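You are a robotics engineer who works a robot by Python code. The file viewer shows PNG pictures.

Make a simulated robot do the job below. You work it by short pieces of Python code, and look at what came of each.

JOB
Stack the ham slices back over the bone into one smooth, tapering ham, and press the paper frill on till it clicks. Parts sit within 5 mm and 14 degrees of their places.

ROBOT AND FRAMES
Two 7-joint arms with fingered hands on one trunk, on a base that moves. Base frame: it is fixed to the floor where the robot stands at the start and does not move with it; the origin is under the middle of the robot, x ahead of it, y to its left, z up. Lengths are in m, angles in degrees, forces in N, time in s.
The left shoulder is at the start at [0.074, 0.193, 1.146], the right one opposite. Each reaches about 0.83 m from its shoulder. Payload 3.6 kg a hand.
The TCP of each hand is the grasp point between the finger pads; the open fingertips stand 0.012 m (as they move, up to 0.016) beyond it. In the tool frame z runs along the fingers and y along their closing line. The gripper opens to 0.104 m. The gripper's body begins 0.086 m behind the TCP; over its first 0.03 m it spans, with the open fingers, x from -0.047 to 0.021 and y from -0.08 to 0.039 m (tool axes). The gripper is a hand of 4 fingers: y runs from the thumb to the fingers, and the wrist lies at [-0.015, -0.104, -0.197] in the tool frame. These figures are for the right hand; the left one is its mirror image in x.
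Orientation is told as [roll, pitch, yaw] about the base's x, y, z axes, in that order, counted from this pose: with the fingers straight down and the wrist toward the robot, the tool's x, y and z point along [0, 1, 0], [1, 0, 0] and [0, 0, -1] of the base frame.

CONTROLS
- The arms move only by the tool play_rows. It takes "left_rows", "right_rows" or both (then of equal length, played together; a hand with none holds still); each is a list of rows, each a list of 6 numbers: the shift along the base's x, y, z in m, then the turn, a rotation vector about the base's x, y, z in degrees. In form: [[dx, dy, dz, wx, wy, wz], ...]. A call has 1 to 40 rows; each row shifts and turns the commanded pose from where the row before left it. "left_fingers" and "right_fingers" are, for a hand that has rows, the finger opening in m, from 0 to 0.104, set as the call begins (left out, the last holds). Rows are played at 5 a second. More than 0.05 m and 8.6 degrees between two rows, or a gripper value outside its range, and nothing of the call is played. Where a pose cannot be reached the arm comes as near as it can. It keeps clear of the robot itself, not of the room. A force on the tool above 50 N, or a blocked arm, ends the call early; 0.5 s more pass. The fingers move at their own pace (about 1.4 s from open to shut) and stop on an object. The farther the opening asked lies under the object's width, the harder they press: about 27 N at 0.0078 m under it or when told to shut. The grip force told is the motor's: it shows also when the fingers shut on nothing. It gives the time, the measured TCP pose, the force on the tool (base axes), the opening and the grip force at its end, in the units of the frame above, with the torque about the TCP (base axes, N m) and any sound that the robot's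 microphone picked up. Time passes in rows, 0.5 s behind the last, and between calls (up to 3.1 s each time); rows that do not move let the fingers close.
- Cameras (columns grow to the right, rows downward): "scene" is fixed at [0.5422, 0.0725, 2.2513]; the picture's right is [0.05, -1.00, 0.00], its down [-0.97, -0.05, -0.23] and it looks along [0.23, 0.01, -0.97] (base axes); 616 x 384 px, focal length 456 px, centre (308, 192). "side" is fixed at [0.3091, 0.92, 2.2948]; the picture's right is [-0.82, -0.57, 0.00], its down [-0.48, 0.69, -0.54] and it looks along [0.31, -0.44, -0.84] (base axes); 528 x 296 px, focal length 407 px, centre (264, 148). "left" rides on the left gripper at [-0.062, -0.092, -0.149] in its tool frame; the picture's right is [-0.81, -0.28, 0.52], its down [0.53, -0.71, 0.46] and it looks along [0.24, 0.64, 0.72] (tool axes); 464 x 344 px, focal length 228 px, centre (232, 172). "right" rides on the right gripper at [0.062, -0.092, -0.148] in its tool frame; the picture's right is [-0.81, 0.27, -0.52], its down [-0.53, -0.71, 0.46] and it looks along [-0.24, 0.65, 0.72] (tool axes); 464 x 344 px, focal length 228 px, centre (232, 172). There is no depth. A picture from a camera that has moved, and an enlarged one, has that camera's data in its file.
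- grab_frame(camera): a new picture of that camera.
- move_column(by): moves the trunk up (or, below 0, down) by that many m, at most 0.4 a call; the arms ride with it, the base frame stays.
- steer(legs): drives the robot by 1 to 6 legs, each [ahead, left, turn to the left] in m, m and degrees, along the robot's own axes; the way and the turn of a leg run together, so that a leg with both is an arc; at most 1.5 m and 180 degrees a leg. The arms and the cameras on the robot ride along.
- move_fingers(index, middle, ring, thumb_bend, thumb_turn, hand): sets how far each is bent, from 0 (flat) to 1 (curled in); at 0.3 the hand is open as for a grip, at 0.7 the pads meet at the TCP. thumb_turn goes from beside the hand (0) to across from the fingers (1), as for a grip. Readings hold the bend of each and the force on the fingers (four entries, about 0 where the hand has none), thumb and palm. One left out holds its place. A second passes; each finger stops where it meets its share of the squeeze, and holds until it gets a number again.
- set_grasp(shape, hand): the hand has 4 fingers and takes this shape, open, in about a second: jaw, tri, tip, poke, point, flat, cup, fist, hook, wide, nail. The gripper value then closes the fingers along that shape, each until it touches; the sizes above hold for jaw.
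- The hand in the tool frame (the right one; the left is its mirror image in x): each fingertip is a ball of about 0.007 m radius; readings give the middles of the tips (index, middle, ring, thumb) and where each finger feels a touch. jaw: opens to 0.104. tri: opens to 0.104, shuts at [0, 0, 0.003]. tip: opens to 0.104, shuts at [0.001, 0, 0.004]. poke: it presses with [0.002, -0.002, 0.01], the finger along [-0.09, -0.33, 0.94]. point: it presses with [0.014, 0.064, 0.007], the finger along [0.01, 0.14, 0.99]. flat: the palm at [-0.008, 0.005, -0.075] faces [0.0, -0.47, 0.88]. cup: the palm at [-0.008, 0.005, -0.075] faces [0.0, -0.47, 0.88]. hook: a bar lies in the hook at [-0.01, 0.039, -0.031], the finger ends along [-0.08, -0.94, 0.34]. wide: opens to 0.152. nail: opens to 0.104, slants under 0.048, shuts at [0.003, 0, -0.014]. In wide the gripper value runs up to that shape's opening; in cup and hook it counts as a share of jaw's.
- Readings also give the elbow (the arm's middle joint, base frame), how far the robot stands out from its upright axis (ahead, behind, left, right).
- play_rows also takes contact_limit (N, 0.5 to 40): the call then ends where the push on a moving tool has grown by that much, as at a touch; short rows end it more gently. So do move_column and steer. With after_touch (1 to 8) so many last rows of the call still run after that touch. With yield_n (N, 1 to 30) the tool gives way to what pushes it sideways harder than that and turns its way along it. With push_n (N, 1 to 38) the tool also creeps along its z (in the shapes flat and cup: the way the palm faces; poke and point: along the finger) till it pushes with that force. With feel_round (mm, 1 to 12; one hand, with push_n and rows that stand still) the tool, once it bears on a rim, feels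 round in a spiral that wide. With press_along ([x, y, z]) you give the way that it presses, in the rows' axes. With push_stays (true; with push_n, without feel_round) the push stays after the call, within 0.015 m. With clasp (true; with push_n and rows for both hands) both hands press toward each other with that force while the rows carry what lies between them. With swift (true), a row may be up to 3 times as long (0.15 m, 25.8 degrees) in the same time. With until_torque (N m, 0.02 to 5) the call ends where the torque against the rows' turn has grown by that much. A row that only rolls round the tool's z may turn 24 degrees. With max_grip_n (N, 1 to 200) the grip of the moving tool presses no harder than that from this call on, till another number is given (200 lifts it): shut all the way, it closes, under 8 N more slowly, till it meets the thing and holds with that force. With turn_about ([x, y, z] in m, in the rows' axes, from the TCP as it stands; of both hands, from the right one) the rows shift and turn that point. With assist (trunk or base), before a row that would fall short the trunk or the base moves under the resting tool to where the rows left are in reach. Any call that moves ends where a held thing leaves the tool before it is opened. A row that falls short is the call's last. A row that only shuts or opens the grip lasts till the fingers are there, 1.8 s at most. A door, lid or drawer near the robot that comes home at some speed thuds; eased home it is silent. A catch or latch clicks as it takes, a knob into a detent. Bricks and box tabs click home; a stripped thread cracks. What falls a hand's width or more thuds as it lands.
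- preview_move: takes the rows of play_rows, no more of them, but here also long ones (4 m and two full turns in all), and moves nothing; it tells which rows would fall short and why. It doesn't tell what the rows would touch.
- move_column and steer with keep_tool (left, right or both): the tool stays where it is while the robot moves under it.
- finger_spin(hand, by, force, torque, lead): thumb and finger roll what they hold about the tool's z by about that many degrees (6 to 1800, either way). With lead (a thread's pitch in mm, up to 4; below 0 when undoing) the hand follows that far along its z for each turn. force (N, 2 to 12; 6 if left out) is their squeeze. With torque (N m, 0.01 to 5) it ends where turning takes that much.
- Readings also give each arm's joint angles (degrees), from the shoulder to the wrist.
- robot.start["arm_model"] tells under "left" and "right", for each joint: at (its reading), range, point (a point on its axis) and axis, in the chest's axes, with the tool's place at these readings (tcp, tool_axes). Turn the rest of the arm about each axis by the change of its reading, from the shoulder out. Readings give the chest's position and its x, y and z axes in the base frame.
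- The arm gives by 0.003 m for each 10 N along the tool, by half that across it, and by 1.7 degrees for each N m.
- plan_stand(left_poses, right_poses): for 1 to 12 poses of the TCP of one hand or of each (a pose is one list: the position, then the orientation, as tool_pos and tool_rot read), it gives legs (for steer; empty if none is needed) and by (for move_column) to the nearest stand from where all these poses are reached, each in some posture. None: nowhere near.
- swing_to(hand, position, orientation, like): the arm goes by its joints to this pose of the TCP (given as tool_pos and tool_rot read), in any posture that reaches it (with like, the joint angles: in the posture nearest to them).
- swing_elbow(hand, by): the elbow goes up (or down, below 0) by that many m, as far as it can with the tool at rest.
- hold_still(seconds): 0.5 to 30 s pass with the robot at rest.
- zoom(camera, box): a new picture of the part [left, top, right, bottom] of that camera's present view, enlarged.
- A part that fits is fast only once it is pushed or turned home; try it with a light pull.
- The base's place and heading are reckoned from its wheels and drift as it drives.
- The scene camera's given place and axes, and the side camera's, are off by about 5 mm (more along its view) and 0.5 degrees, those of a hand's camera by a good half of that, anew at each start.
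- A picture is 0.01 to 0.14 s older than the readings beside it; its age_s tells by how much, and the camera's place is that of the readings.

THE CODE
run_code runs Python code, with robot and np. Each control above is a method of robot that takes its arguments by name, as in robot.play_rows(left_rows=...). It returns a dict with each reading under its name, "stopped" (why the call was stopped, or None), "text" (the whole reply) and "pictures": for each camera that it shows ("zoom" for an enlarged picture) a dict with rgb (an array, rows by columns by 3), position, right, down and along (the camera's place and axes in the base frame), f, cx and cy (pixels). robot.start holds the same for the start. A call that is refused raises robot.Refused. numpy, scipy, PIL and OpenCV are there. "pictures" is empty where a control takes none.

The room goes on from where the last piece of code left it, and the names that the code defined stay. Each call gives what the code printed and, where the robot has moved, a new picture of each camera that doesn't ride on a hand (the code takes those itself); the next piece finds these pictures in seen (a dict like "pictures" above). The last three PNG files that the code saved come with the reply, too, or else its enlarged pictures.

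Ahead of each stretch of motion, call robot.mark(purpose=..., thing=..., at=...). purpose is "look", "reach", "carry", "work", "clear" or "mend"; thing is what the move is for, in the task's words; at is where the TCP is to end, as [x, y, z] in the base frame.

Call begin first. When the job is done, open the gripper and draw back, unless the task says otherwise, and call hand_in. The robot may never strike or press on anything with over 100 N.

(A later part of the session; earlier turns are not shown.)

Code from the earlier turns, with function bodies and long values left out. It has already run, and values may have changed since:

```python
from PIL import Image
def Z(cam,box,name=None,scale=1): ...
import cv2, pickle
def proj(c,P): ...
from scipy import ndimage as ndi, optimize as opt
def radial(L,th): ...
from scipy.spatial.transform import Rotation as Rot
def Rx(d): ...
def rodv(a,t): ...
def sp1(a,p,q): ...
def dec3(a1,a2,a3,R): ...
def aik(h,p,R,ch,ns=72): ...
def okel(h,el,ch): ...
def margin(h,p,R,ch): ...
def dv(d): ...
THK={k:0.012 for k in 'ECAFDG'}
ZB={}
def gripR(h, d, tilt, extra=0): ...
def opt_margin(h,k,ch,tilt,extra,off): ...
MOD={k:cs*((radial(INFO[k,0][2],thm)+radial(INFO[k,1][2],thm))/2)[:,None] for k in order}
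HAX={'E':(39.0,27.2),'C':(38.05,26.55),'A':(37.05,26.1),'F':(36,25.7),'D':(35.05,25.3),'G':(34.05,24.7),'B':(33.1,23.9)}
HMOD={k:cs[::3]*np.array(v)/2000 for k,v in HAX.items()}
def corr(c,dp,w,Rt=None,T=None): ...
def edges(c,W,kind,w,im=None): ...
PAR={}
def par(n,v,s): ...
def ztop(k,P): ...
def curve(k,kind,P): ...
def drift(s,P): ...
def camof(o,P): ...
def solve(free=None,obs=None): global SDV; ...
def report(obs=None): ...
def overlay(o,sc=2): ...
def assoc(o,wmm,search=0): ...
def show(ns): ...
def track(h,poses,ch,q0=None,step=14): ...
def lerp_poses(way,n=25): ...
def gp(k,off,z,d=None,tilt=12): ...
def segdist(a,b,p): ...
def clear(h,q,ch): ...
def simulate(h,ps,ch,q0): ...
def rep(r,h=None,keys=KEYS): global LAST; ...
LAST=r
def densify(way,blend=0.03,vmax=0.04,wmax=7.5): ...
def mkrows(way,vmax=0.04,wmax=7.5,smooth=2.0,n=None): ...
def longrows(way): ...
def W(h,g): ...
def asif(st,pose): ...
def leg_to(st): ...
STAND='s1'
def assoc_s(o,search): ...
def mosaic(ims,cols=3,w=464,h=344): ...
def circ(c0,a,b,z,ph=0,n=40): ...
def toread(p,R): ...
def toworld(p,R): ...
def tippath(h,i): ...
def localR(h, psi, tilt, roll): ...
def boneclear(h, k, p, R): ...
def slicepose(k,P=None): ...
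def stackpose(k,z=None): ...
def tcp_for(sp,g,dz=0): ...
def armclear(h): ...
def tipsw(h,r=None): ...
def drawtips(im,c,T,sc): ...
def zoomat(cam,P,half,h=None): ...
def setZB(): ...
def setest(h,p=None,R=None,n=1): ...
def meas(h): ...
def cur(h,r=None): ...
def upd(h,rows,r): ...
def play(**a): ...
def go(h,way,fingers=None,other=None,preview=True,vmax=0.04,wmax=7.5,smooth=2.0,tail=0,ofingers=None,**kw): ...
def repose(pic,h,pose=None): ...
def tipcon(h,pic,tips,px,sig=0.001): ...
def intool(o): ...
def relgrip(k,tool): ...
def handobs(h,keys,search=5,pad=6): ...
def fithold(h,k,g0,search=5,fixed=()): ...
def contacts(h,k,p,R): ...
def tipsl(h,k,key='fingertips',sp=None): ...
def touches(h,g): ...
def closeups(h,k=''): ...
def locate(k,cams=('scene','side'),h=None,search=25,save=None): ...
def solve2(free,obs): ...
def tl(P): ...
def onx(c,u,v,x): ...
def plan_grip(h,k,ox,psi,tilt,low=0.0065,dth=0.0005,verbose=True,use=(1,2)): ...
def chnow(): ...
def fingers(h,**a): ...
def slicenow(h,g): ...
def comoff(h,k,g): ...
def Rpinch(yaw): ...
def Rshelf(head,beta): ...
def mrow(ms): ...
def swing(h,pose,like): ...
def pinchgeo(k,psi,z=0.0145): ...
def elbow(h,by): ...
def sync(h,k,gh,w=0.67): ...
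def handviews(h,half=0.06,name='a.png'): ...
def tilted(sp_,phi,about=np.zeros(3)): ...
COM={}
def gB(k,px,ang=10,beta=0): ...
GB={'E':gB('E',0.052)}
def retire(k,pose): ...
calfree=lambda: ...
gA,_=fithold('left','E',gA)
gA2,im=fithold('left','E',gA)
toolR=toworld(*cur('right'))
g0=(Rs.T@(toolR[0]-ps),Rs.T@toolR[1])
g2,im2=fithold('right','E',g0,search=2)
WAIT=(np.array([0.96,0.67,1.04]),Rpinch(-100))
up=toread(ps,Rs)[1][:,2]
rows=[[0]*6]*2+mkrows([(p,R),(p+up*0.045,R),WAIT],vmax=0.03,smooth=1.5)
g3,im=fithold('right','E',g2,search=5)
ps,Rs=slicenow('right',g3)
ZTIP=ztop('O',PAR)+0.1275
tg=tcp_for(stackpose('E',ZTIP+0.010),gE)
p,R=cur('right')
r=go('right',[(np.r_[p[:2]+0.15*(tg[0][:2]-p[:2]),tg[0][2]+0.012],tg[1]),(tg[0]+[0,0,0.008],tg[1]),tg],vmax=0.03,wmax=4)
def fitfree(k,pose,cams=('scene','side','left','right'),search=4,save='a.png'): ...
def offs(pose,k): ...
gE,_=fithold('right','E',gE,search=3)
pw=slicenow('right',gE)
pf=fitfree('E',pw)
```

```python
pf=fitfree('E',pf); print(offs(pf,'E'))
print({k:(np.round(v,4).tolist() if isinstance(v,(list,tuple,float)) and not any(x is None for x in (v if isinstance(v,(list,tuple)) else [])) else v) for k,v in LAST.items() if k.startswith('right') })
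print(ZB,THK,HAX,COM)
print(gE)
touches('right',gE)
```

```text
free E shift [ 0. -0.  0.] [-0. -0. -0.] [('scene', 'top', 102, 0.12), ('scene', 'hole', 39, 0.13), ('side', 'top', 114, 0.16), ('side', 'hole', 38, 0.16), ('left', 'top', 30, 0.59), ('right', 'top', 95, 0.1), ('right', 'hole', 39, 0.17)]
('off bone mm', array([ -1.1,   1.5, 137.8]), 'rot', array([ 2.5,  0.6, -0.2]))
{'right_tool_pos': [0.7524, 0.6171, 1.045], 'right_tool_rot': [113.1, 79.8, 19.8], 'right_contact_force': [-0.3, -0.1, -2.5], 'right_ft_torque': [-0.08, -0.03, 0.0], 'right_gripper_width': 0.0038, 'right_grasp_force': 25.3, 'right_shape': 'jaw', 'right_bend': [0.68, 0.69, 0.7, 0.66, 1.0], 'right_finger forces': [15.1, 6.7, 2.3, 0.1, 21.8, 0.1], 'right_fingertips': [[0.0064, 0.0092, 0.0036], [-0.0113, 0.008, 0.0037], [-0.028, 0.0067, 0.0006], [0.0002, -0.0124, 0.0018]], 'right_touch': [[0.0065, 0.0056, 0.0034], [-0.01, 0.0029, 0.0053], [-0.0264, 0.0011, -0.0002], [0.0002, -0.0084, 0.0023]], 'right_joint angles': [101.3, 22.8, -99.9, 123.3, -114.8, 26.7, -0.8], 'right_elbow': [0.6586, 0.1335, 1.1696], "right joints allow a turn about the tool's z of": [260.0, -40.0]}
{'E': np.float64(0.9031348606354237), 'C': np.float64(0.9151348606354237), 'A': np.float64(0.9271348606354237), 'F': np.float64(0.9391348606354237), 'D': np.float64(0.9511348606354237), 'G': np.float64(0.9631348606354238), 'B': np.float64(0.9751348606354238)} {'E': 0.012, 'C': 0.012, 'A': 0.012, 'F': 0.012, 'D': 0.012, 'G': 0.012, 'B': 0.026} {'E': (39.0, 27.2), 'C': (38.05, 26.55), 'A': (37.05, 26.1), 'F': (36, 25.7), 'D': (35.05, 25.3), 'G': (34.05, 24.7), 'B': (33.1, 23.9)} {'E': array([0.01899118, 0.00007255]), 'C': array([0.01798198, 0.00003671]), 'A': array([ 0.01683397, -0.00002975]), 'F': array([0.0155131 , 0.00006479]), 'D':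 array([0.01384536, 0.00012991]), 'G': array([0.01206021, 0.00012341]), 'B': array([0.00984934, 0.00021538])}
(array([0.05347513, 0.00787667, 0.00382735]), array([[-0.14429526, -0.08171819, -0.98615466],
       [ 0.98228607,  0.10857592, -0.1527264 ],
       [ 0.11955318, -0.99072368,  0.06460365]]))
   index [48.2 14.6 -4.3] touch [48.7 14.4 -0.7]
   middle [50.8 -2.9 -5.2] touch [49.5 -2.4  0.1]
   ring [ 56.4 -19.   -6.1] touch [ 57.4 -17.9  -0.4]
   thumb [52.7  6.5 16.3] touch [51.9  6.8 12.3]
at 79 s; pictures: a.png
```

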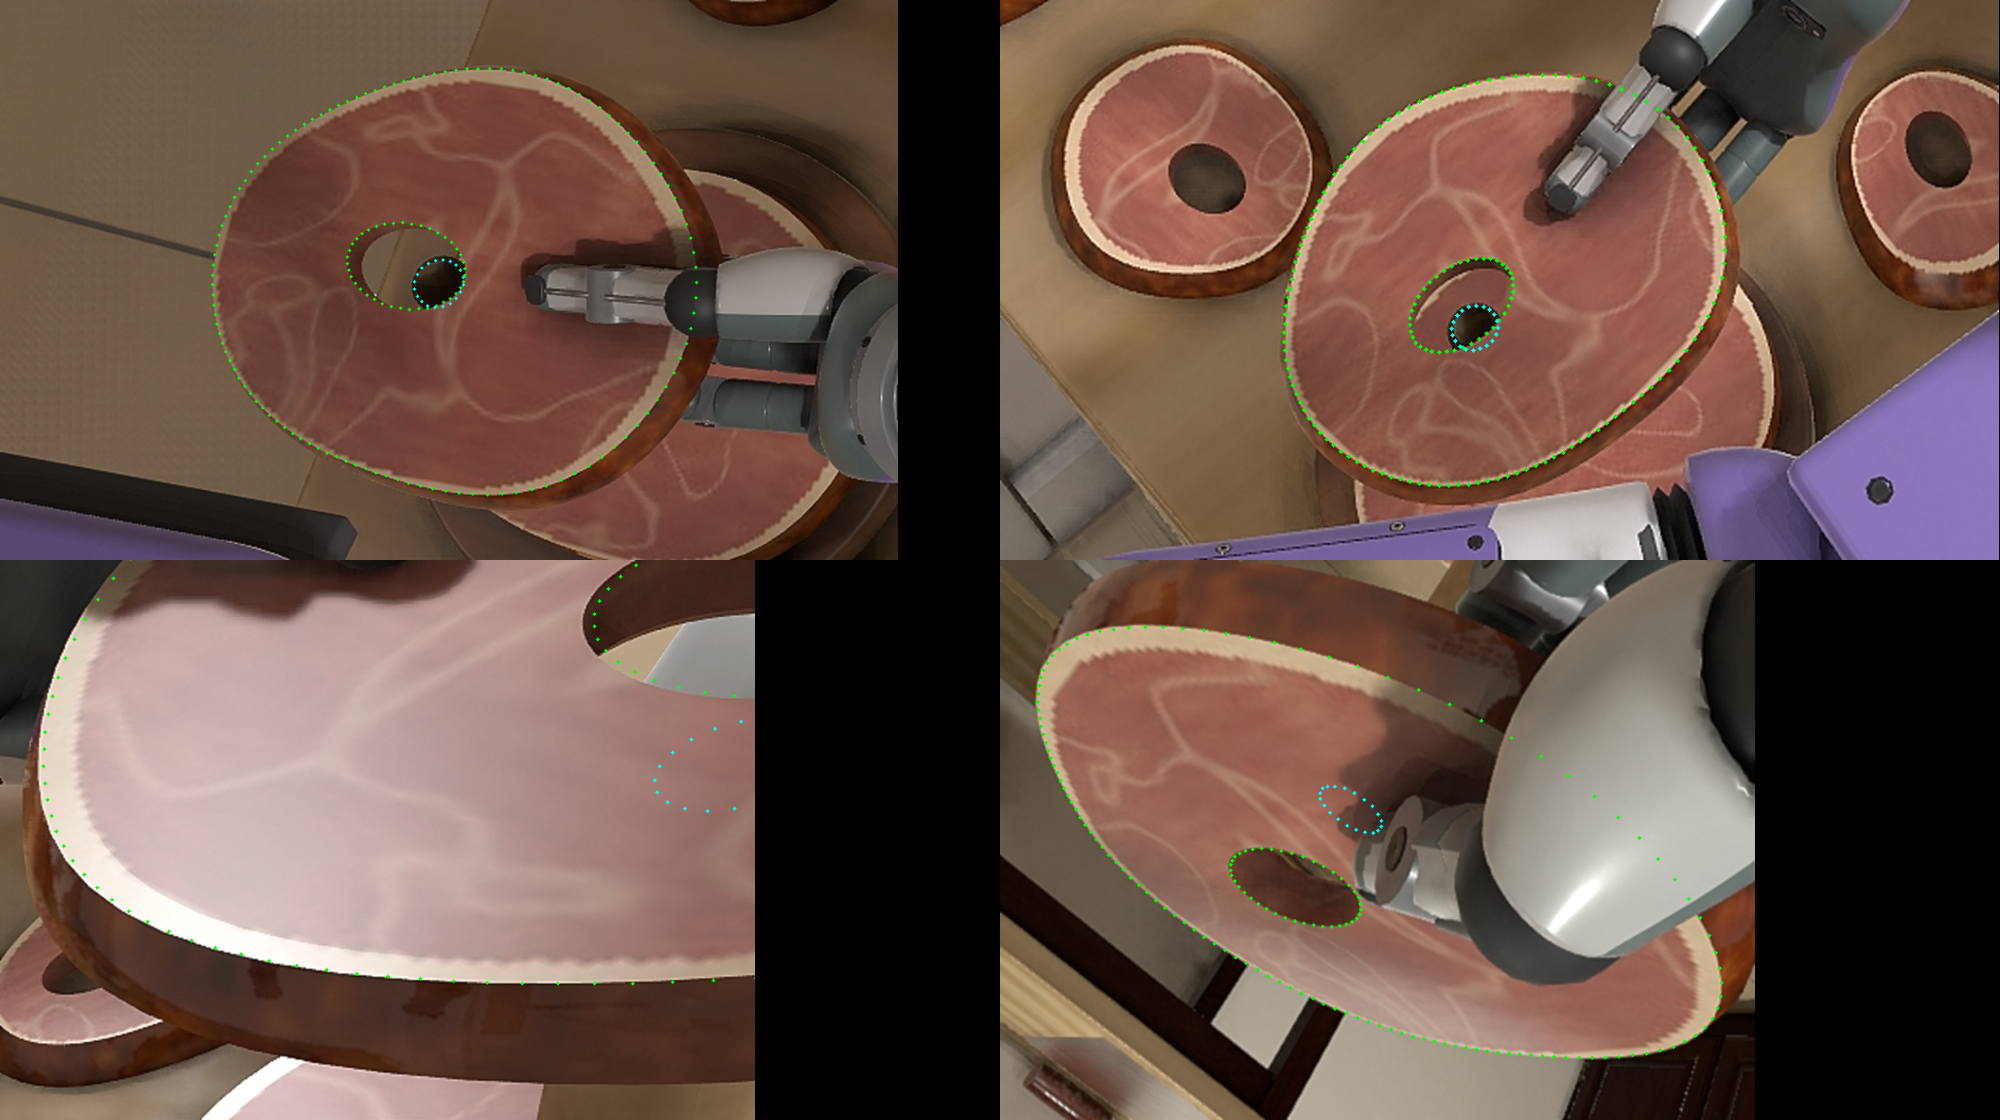

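```python
def gripfrom(h,pose):
    tool=toworld(*cur(h)); return pose[1].T@(tool[0]-pose[0]),pose[1].T@tool[1]
gE=gripfrom('right',pf); print(gE[0]*1000)
k='E'
w1=tcp_for(stackpose(k,ZTIP+0.004),gE); w2=tcp_for(stackpose(k,ZB[k]+0.062),gE)
robot.mark(purpose='carry',thing='ham slice E (largest)',at=[float(x) for x in tcp_for(stackpose(k,ZB[k]+0.03),gE)[0]])
r=go('right',[w1,w2],vmax=0.006,wmax=1.5,smooth=0.7,contact_limit=2.5)
pf=fitfree(k,slicenow('right',gE)); print(offs(pf,k)); touches('right',gE)
```

```text
[53.99484742  8.2026562   4.19305341]
t 82.5 stopped: None
right tool_pos [0.7513, 0.6165, 0.9691]; tool_rot [115.9, 82.1, 22.5]; contact_force [-0.1, -1.1, -2.8]; ft_torque [-0.1, -0.04, -0.01]; gripper_width 0.0038; grasp_force 25.2; bend [0.68, 0.69, 0.7, 0.66, 1.0]; finger forces [15.1, 6.6, 2.2, 0.1, 21.8, 0.0]; fingertips [[0.0064, 0.0092, 0.0036], [-0.0113, 0.008, 0.0037], [-0.028, 0.0067, 0.0006], [0.0002, -0.0124, 0.0018]]; joint angles [94.1, 21.6, -106.1, 116.3, -117.6, 21.3, -6.1]; elbow [0.6515, 0.1422, 1.1316]
base [0.4106, 0.512, -17.2] chest [0.4443, 0.4995, 1.2392] {'right_touch': [[0.0074, 0.0039, 0.0036], [-0.0095, 0.0026, 0.0053], [-0.0271, 0.0013, 0.0], [0.0008, -0.0088, 0.0024]], "right joints allow a turn about the tool's z of": [0.0, -200.0]}
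15 rows; reading off target mm [ 0.1  0.8 -0.2] deg [-0.13 -0.25 -0.4 ] arm-bone 0.18
free E shift [-0.1 -0.4 -0.2] [-0.1  0.  -0.4] [('scene', 'top', 114, 0.23), ('scene', 'hole', 27, 0.34), ('side', 'top', 84, 0.16), ('side', 'hole', 29, 0.31), ('left', 'top', 35, 0.51), ('right', 'top', 93, 0.3), ('right', 'hole', 28, 0.41)]
('off bone mm', array([ 0.3,  0.1, 61.7]), 'rot', array([-0.1,  0. , -0.5]))
   index [48.8 15.  -3.9] touch [49.1 15.4  1.4]
   middle [51.3 -2.6 -4.9] touch [49.9 -1.6  0.8]
   ring [ 56.8 -18.7  -5.7] touch [ 57.7 -18.3  -0.3]
   thumb [53.2  6.8 16.6] touch [52.2  7.7 13.2]
at 83 s; pictures: scene, side, a.png
```

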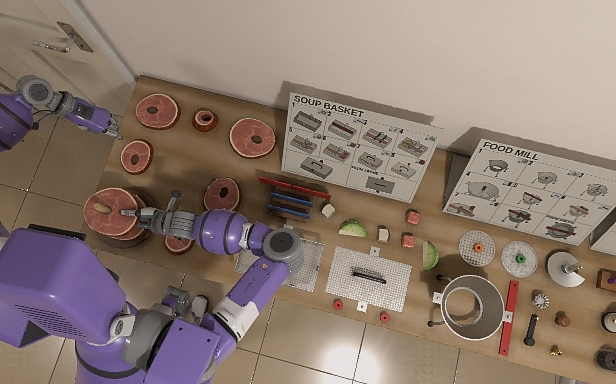

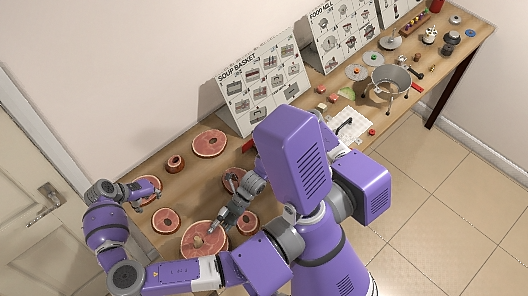

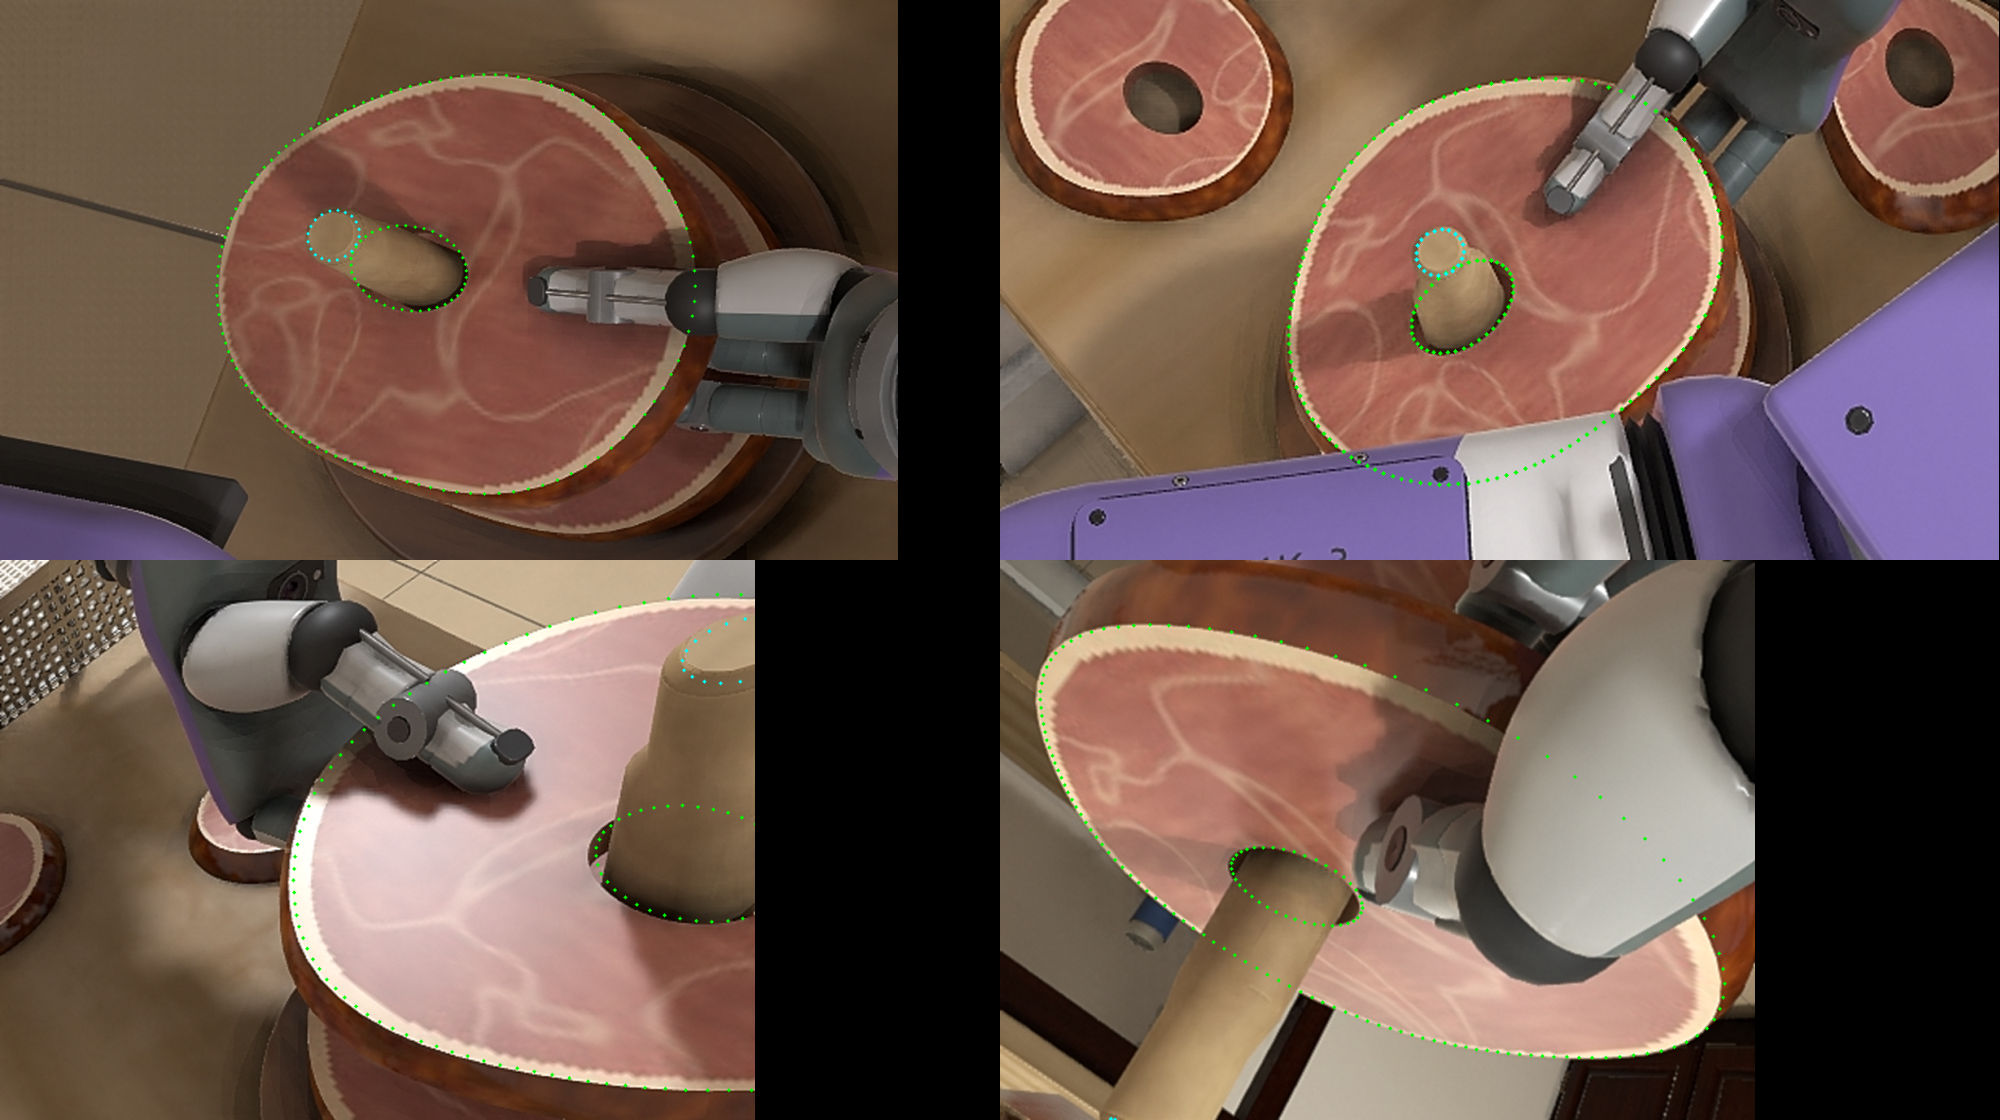

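```python
mid=np.array([0,0,0.006])
w3=tcp_for(tilted(stackpose(k,ZB[k]+0.040),6,mid),gE); w4=tcp_for(tilted(stackpose(k,ZB[k]+0.028),9,mid),gE)
r=go('right',[w3,w4],vmax=0.005,wmax=2,smooth=0.7,contact_limit=2.5)
pf=fitfree(k,slicenow('right',gE)); print(offs(pf,k)); touches('right',gE)
o=zoomat('left',np.r_[PAR['O'][:2]+dv(-102)*0.07,0.92],0.08); Image.fromarray(cv2.resize(o['pic']['rgb'],None,fx=2,fy=2,interpolation=cv2.INTER_CUBIC)).save('b.png')
```

```text
t 84.4 stopped: stopped in row 6 (right hand): the force on the tool changed by as much as was asked; the commanded pose now lies on the row's line, as far along as the tool got
right tool_pos [0.7515, 0.6166, 0.9471]; tool_rot [51.2, 83.0, -41.5]; contact_force [-0.6, -1.1, 0.4]; ft_torque [-0.09, 0.02, -0.02]; gripper_width 0.0036; grasp_force 25.1; bend [0.67, 0.7, 0.71, 0.66, 1.0]; finger forces [18.4, 6.3, 1.9, 0.0, 22.4, 0.0]; fingertips [[0.0042, 0.0095, 0.0038], [-0.0119, 0.0073, 0.0034], [-0.0271, 0.0043, -0.0018], [0.0023, -0.0123, 0.002]]; joint angles [95.8, 18.5, -106.6, 115.1, -116.4, 28.9, -3.7]; elbow [0.6626, 0.1555, 1.1386]
base [0.4106, 0.512, -17.2] chest [0.4442, 0.4995, 1.2392] {'right_touch': [[0.0064, 0.0066, 0.0049], [-0.0107, 0.0018, 0.0041], [-0.0259, -0.002, -0.0004], [0.0011, -0.0072, 0.0024]], "right joints allow a turn about the tool's z of": [290.0, -40.0], 'stopped in row 6 (right hand)': "the force on the tool changed by as much as was asked; the commanded pose now lies on the row's line, as far along as the tool got"}
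  (estimate reset; reading-command mm [0.2 0.6 3.3] [ 1.   0.  -0.1] )
6 rows; reading off target mm [0.2 0.6 3.3] deg [ 0.96  0.01 -0.13] arm-bone 0.166
free E shift [-0.7 -0.6  0.4] [-8.6 -0.2  1.1] [('scene', 'top', 110, 0.17), ('scene', 'hole', 25, 0.24), ('side', 'top', 78, 0.16), ('side', 'hole', 25, 0.18), ('left', 'top', 39, 0.44), ('left', 'hole', 11, 0.41), ('right', 'top', 85, 0.39), ('right', 'hole', 21, 0.57)]
('off bone mm', array([ 0.8, -0.4, 32.7]), 'rot', array([-8.9, -8.2,  0.4]))
   index [48.9 12.8 -4.5] touch [47.7 14.5 -1.3]
   middle [51.7 -3.2 -4.2] touch [51.3 -2.7  1.4]
   ring [ 59.2 -17.7  -3.4] touch [ 58.2 -17.4   3.1]
   thumb [52.7  8.8 16.8] touch [52.   8.1 11.6]
at 84 s; pictures: scene, side, a.png, b.png
```

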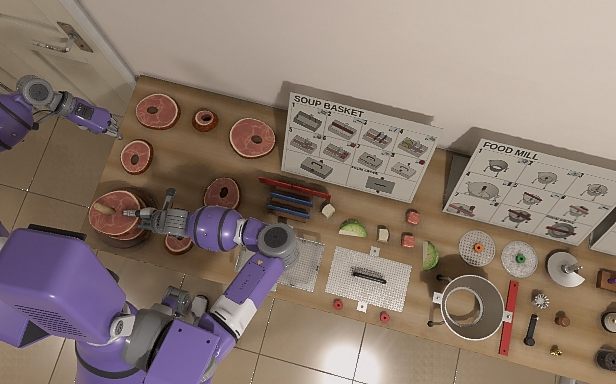

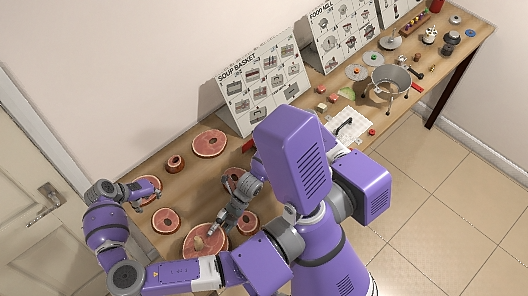

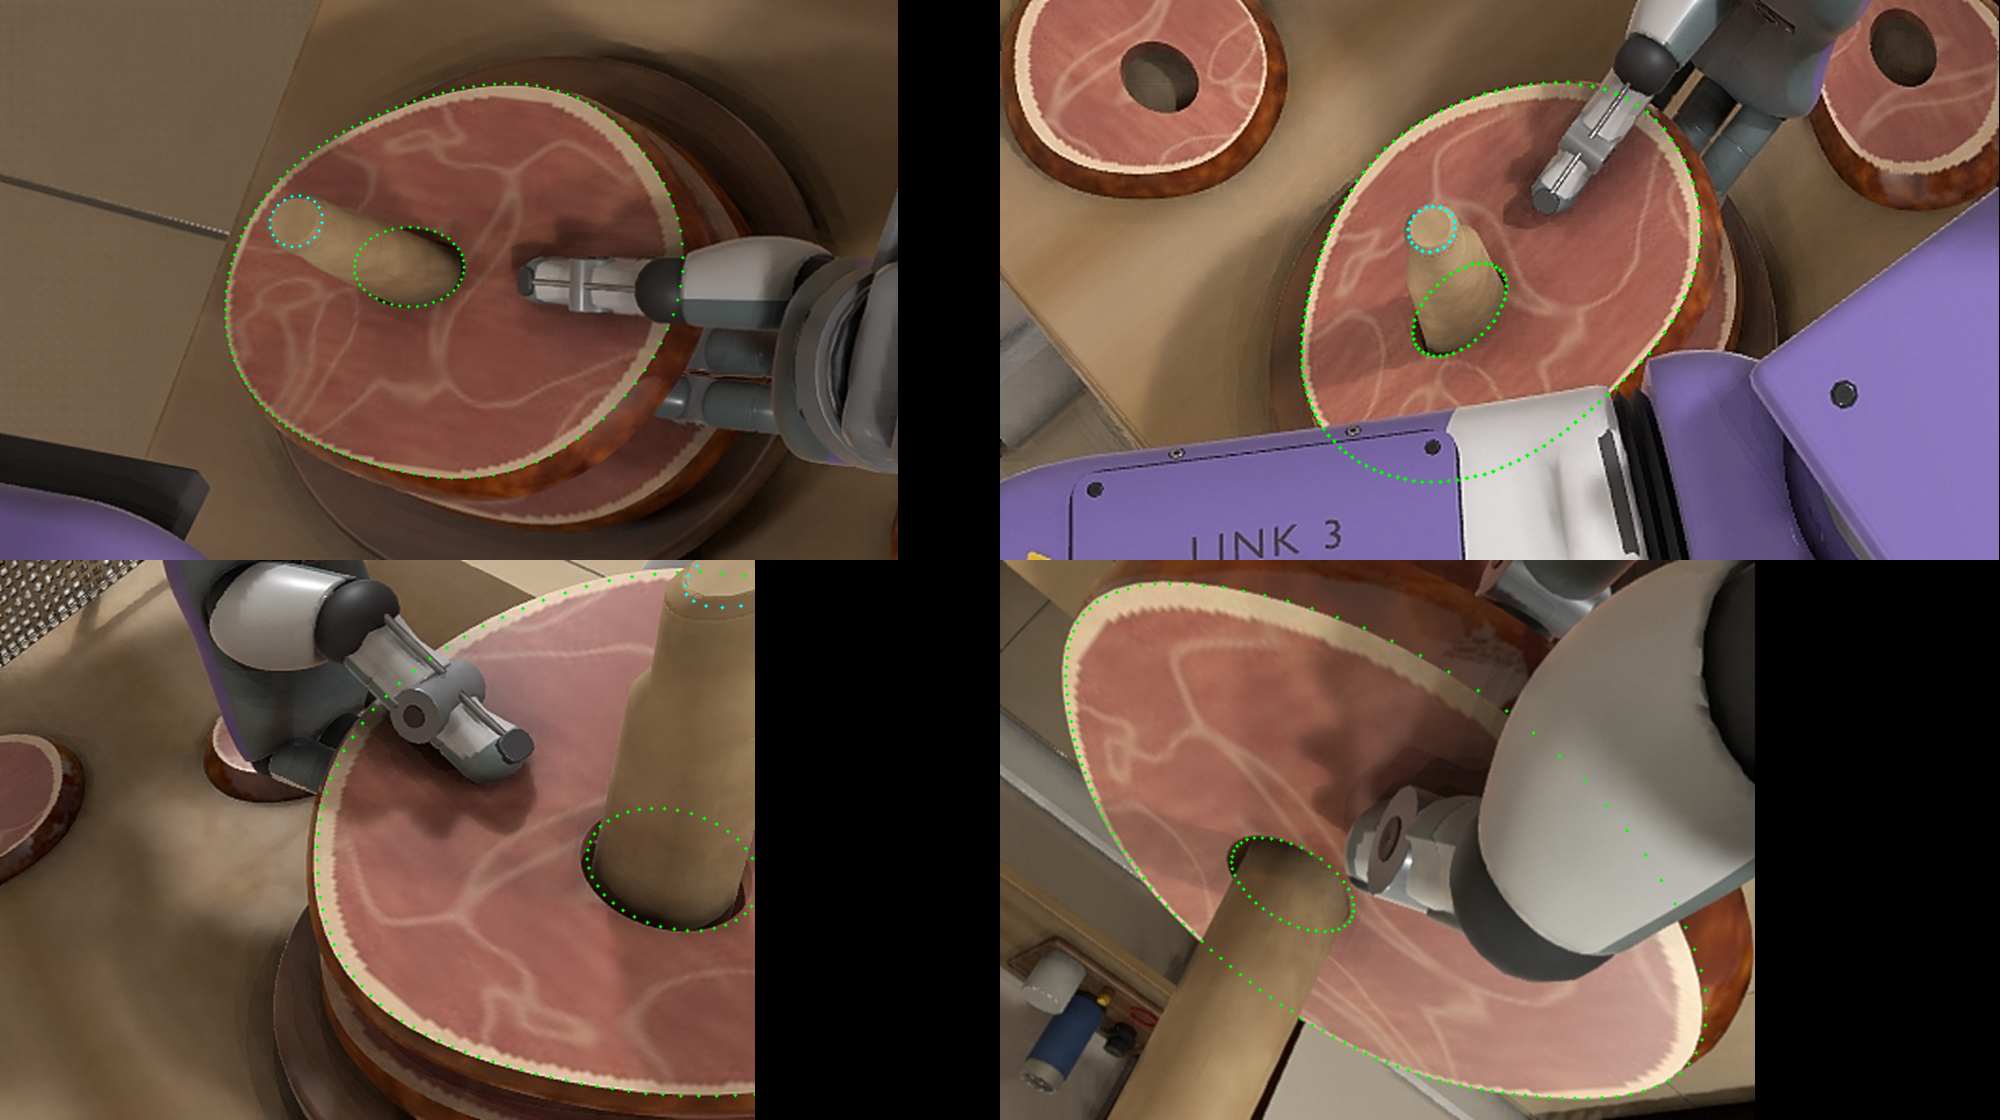

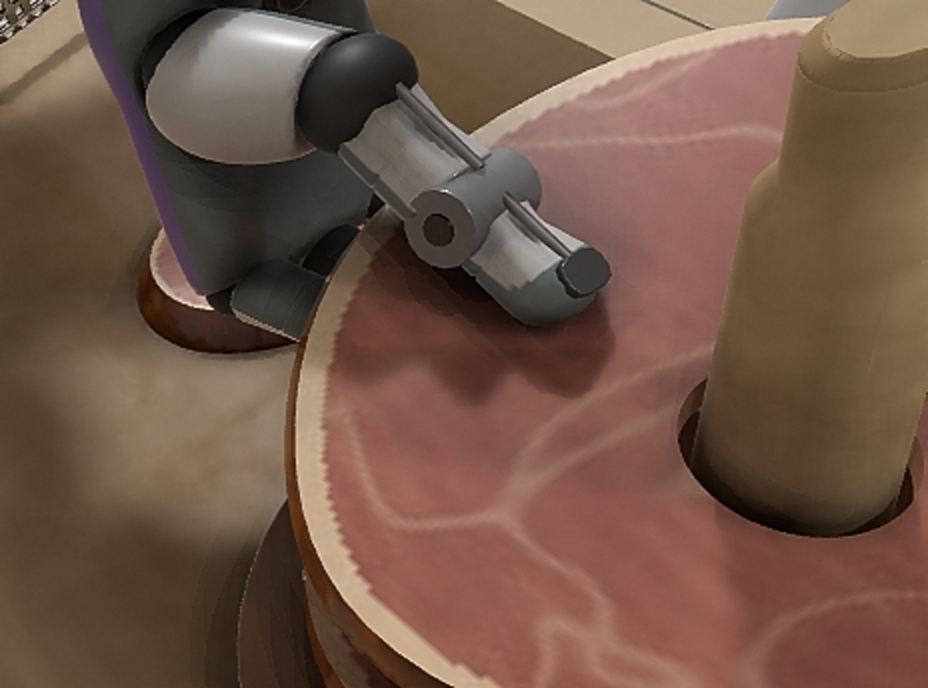

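```python
robot.mark(purpose='clear',thing='ham slice E (largest)',at=[0.749,0.545,0.945])
r=fingers('right',thumb_bend=0.5); upd('right',[],r)
pf=fitfree(k,pf,search=8); print(offs(pf,k))
T=tipsw('right'); s0=stackpose(k); print(((T-s0[0])@s0[1]*1000).round(1))
```

```text
t 85.6 stopped: None
right tool_pos [0.7517, 0.6166, 0.9472]; tool_rot [52.3, 83.0, -40.7]; contact_force [0.2, -0.4, -0.2]; ft_torque [-0.04, 0.02, 0.03]; gripper_width 0.0283; grasp_force 2.6; bend [0.66, 0.69, 0.71, 0.55, 1.0]; finger forces [0.9, 2.8, 0.7, 0.1, 0.0, 0.0]; fingertips [[0.0047, 0.0112, 0.0043], [-0.0119, 0.0073, 0.0034], [-0.0271, 0.0043, -0.0018], [-0.0001, -0.0321, 0.0027]]; joint angles [95.8, 18.6, -106.6, 115.1, -116.4, 28.7, -3.8]; elbow [0.6626, 0.1555, 1.1386]
base [0.4106, 0.512, -17.2] chest [0.4442, 0.4995, 1.2392] {'left_mean force': [-0.21, 0.27, 0.08], 'right_mean force': [-0.09, -0.45, -0.95], 'right_touch': [[0.0064, 0.0055, 0.0052], [-0.0133, 0.0447, -0.0298], [-0.0253, -0.0023, 0.001], None]}
free E shift [ 0.3 -0.8 -7.7] [  7.2 -10.2  -1.3] [('scene', 'top', 109, 0.13), ('scene', 'hole', 21, 0.12), ('side', 'top', 75, 0.17), ('side', 'hole', 21, 0.16), ('left', 'top', 27, 0.34), ('left', 'hole', 9, 0.68), ('right', 'top', 64, 0.21), ('right', 'hole', 22, 0.42)]
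('off bone mm', array([ 1.6,  0.1, 25. ]), 'rot', array([ -1.5, -18.4,   0.4]))
[[ 48.7  13.6  33. ]
 [ 51.9  -3.1  35.4]
 [ 59.1 -17.6  37.3]
 [ 48.4   4.5  75.7]]
at 86 s; pictures: scene, side, a.png
```

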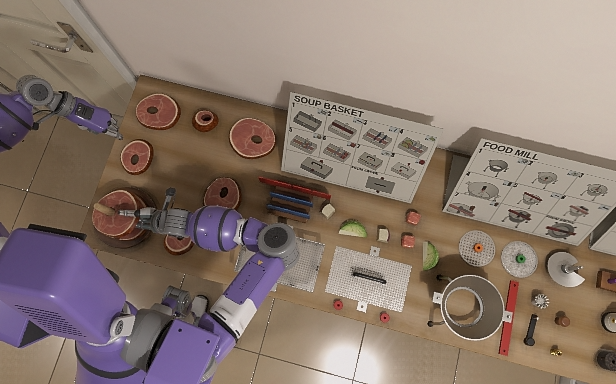

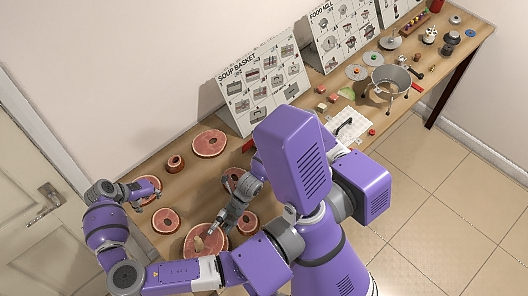

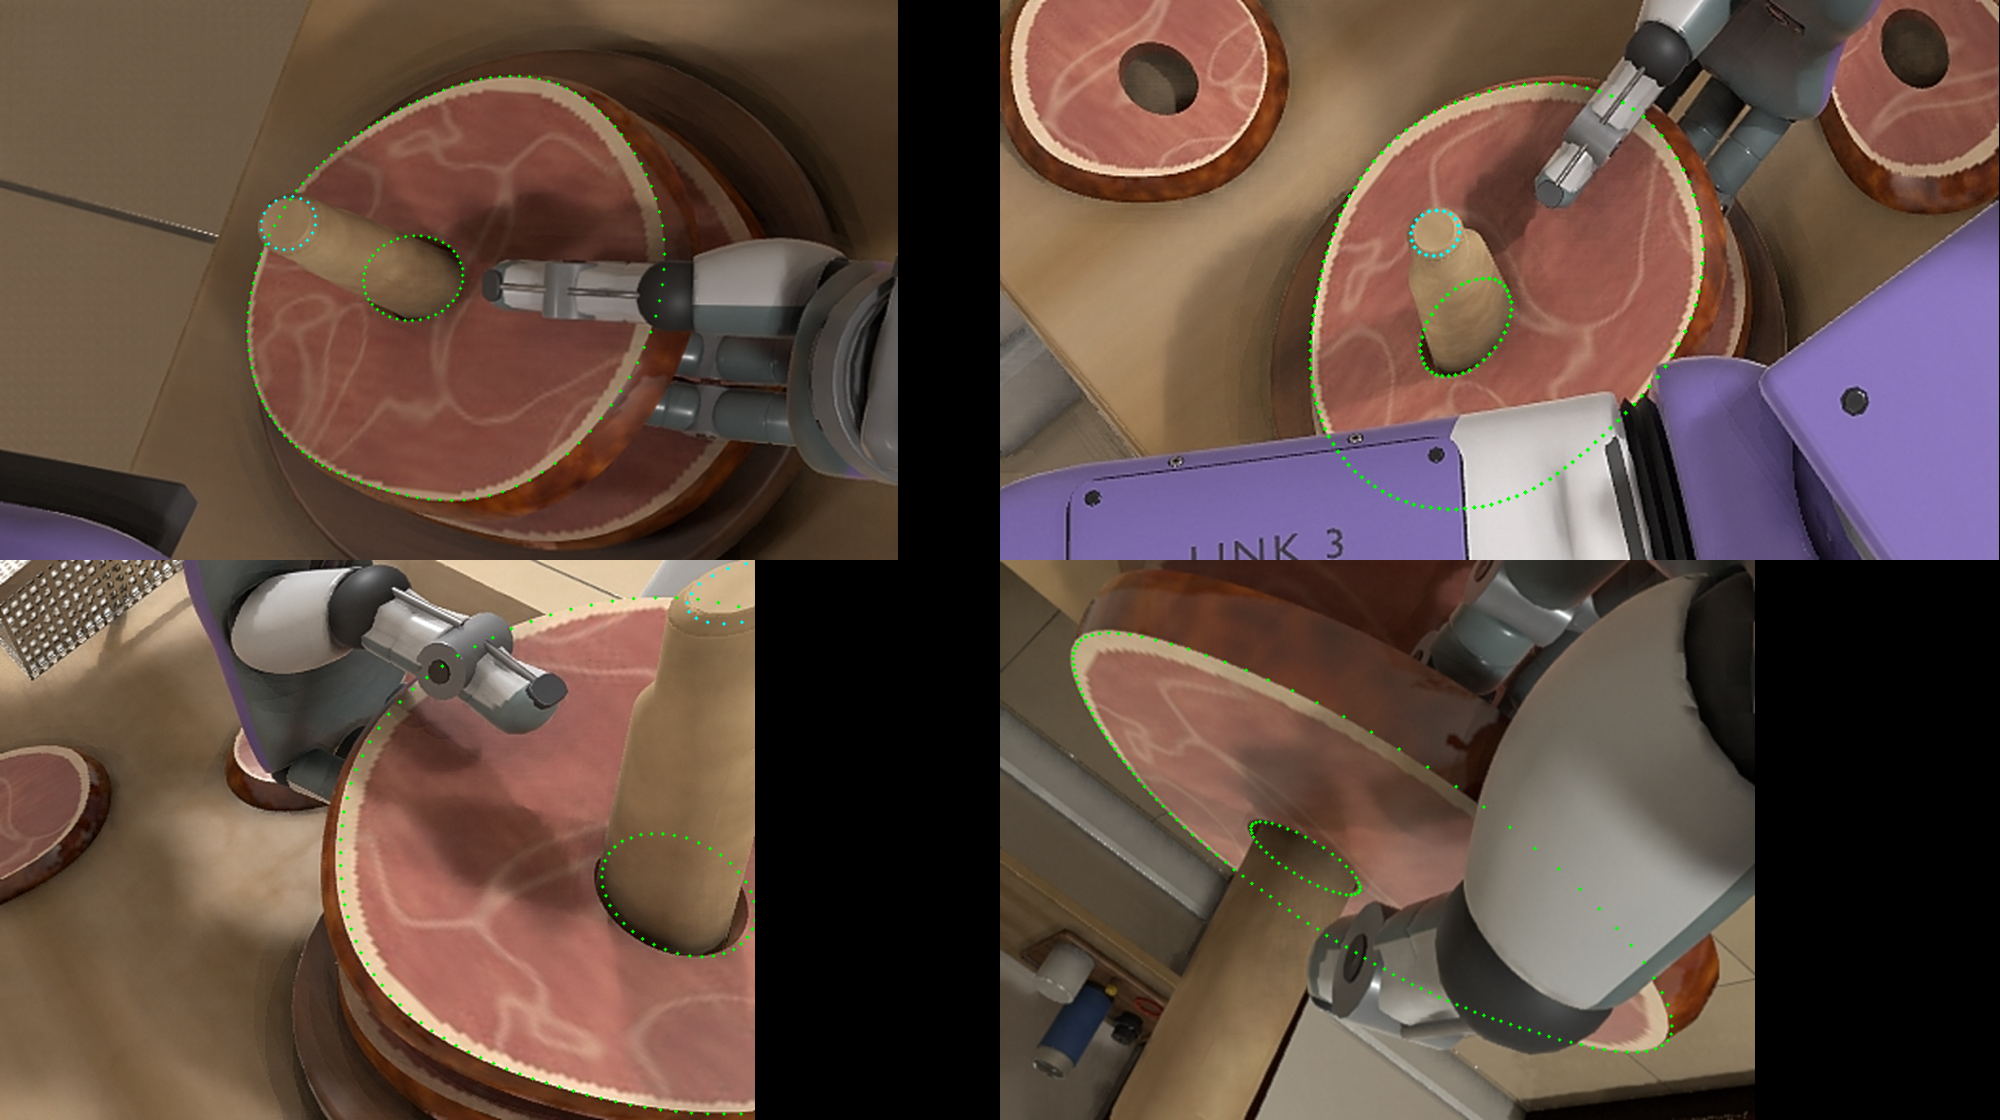

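```python
def relpose(k,x,z,beta,ang=9,y0=None):
    """right TCP at x (from the bone, along the approach line) and z (over the seat), fingers pitched down by beta"""
    s0=stackpose(k); p=np.r_[COM[k]+dv(ang)*(x-COM[k][0])+dv(ang+90)*0.003,z]
    return toread(s0[0]+s0[1]@p,s0[1]@Rshelf(180+ang,beta))
tw=toworld(*cur('right')); s0=stackpose(k); print(((tw[0]-s0[0])@s0[1]*1000).round(1),(s0[1].T@tw[1]).round(3))
print([ (a,round(float(radial(MOD['O'],np.radians([a]))[0]),4)) for a in(-10,0,10,20)])
way=[relpose(k,x/1000,z/1000,b) for x,z,b in [(66,39.5,17),(80,34,25),(91,29,25),(101,22,25),(113,18,25),(135,24,25)]]
print(((toworld(*way[0])[0]-s0[0])@s0[1]*1000).round(1))
r=go('right',way,vmax=0.008,wmax=4,smooth=0.8,contact_limit=6)
pf=fitfree(k,stackpose(k),search=6); print(offs(pf,k))
```

```text
[53.   8.4 44. ] [[-0.151  0.06  -0.987]
 [ 0.984  0.106 -0.144]
 [ 0.096 -0.993 -0.075]]
[(-10, 0.1), (0, 0.1006), (10, 0.0995), (20, 0.0967)]
[65.  10.4 39.5]
t 89.7 stopped: None
right tool_pos [0.7469, 0.5351, 0.9289]; tool_rot [0.0, 65.2, -92.2]; contact_force [-0.4, -0.1, -0.1]; ft_torque [0.01, 0.01, -0.02]; gripper_width 0.0295; grasp_force 0.0; bend [0.66, 0.7, 0.71, 0.55, 1.0]; finger forces [0.0, 0.1, 0.2, 0.0, 0.0, 0.0]; fingertips [[0.0045, 0.0107, 0.006], [-0.0119, 0.0073, 0.0034], [-0.0271, 0.0043, -0.0018], [-0.0012, -0.034, 0.003]]; joint angles [107.9, 22.1, -110.4, 118.9, -101.1, 45.0, -7.0]; elbow [0.663, 0.1331, 1.1981]
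base [0.4106, 0.512, -17.2] chest [0.4447, 0.4993, 1.2381] {"right joints allow a turn about the tool's z of": [360.0, -50.0]}
14 rows; reading off target mm [-1.5 -0.5  1.8] deg [ 0.2  -0.01  0.17] arm-bone 0.202
free E shift [ 1.1 -0.3 -0. ] [ 0.3 -0.1  3.1] [('scene', 'top', 111, 0.1), ('scene', 'hole', 22, 0.14), ('side', 'top', 72, 0.14), ('side', 'hole', 24, 0.17), ('left', 'top', 32, 0.35), ('left', 'hole', 11, 0.44), ('right', 'top', 48, 0.37), ('right', 'hole', 9, 0.49)]
('off bone mm', array([ 0.1,  1.1, -0. ]), 'rot', array([ 0.3, -0.1,  3.1]))
at 90 s; pictures: scene, side, a.png
```

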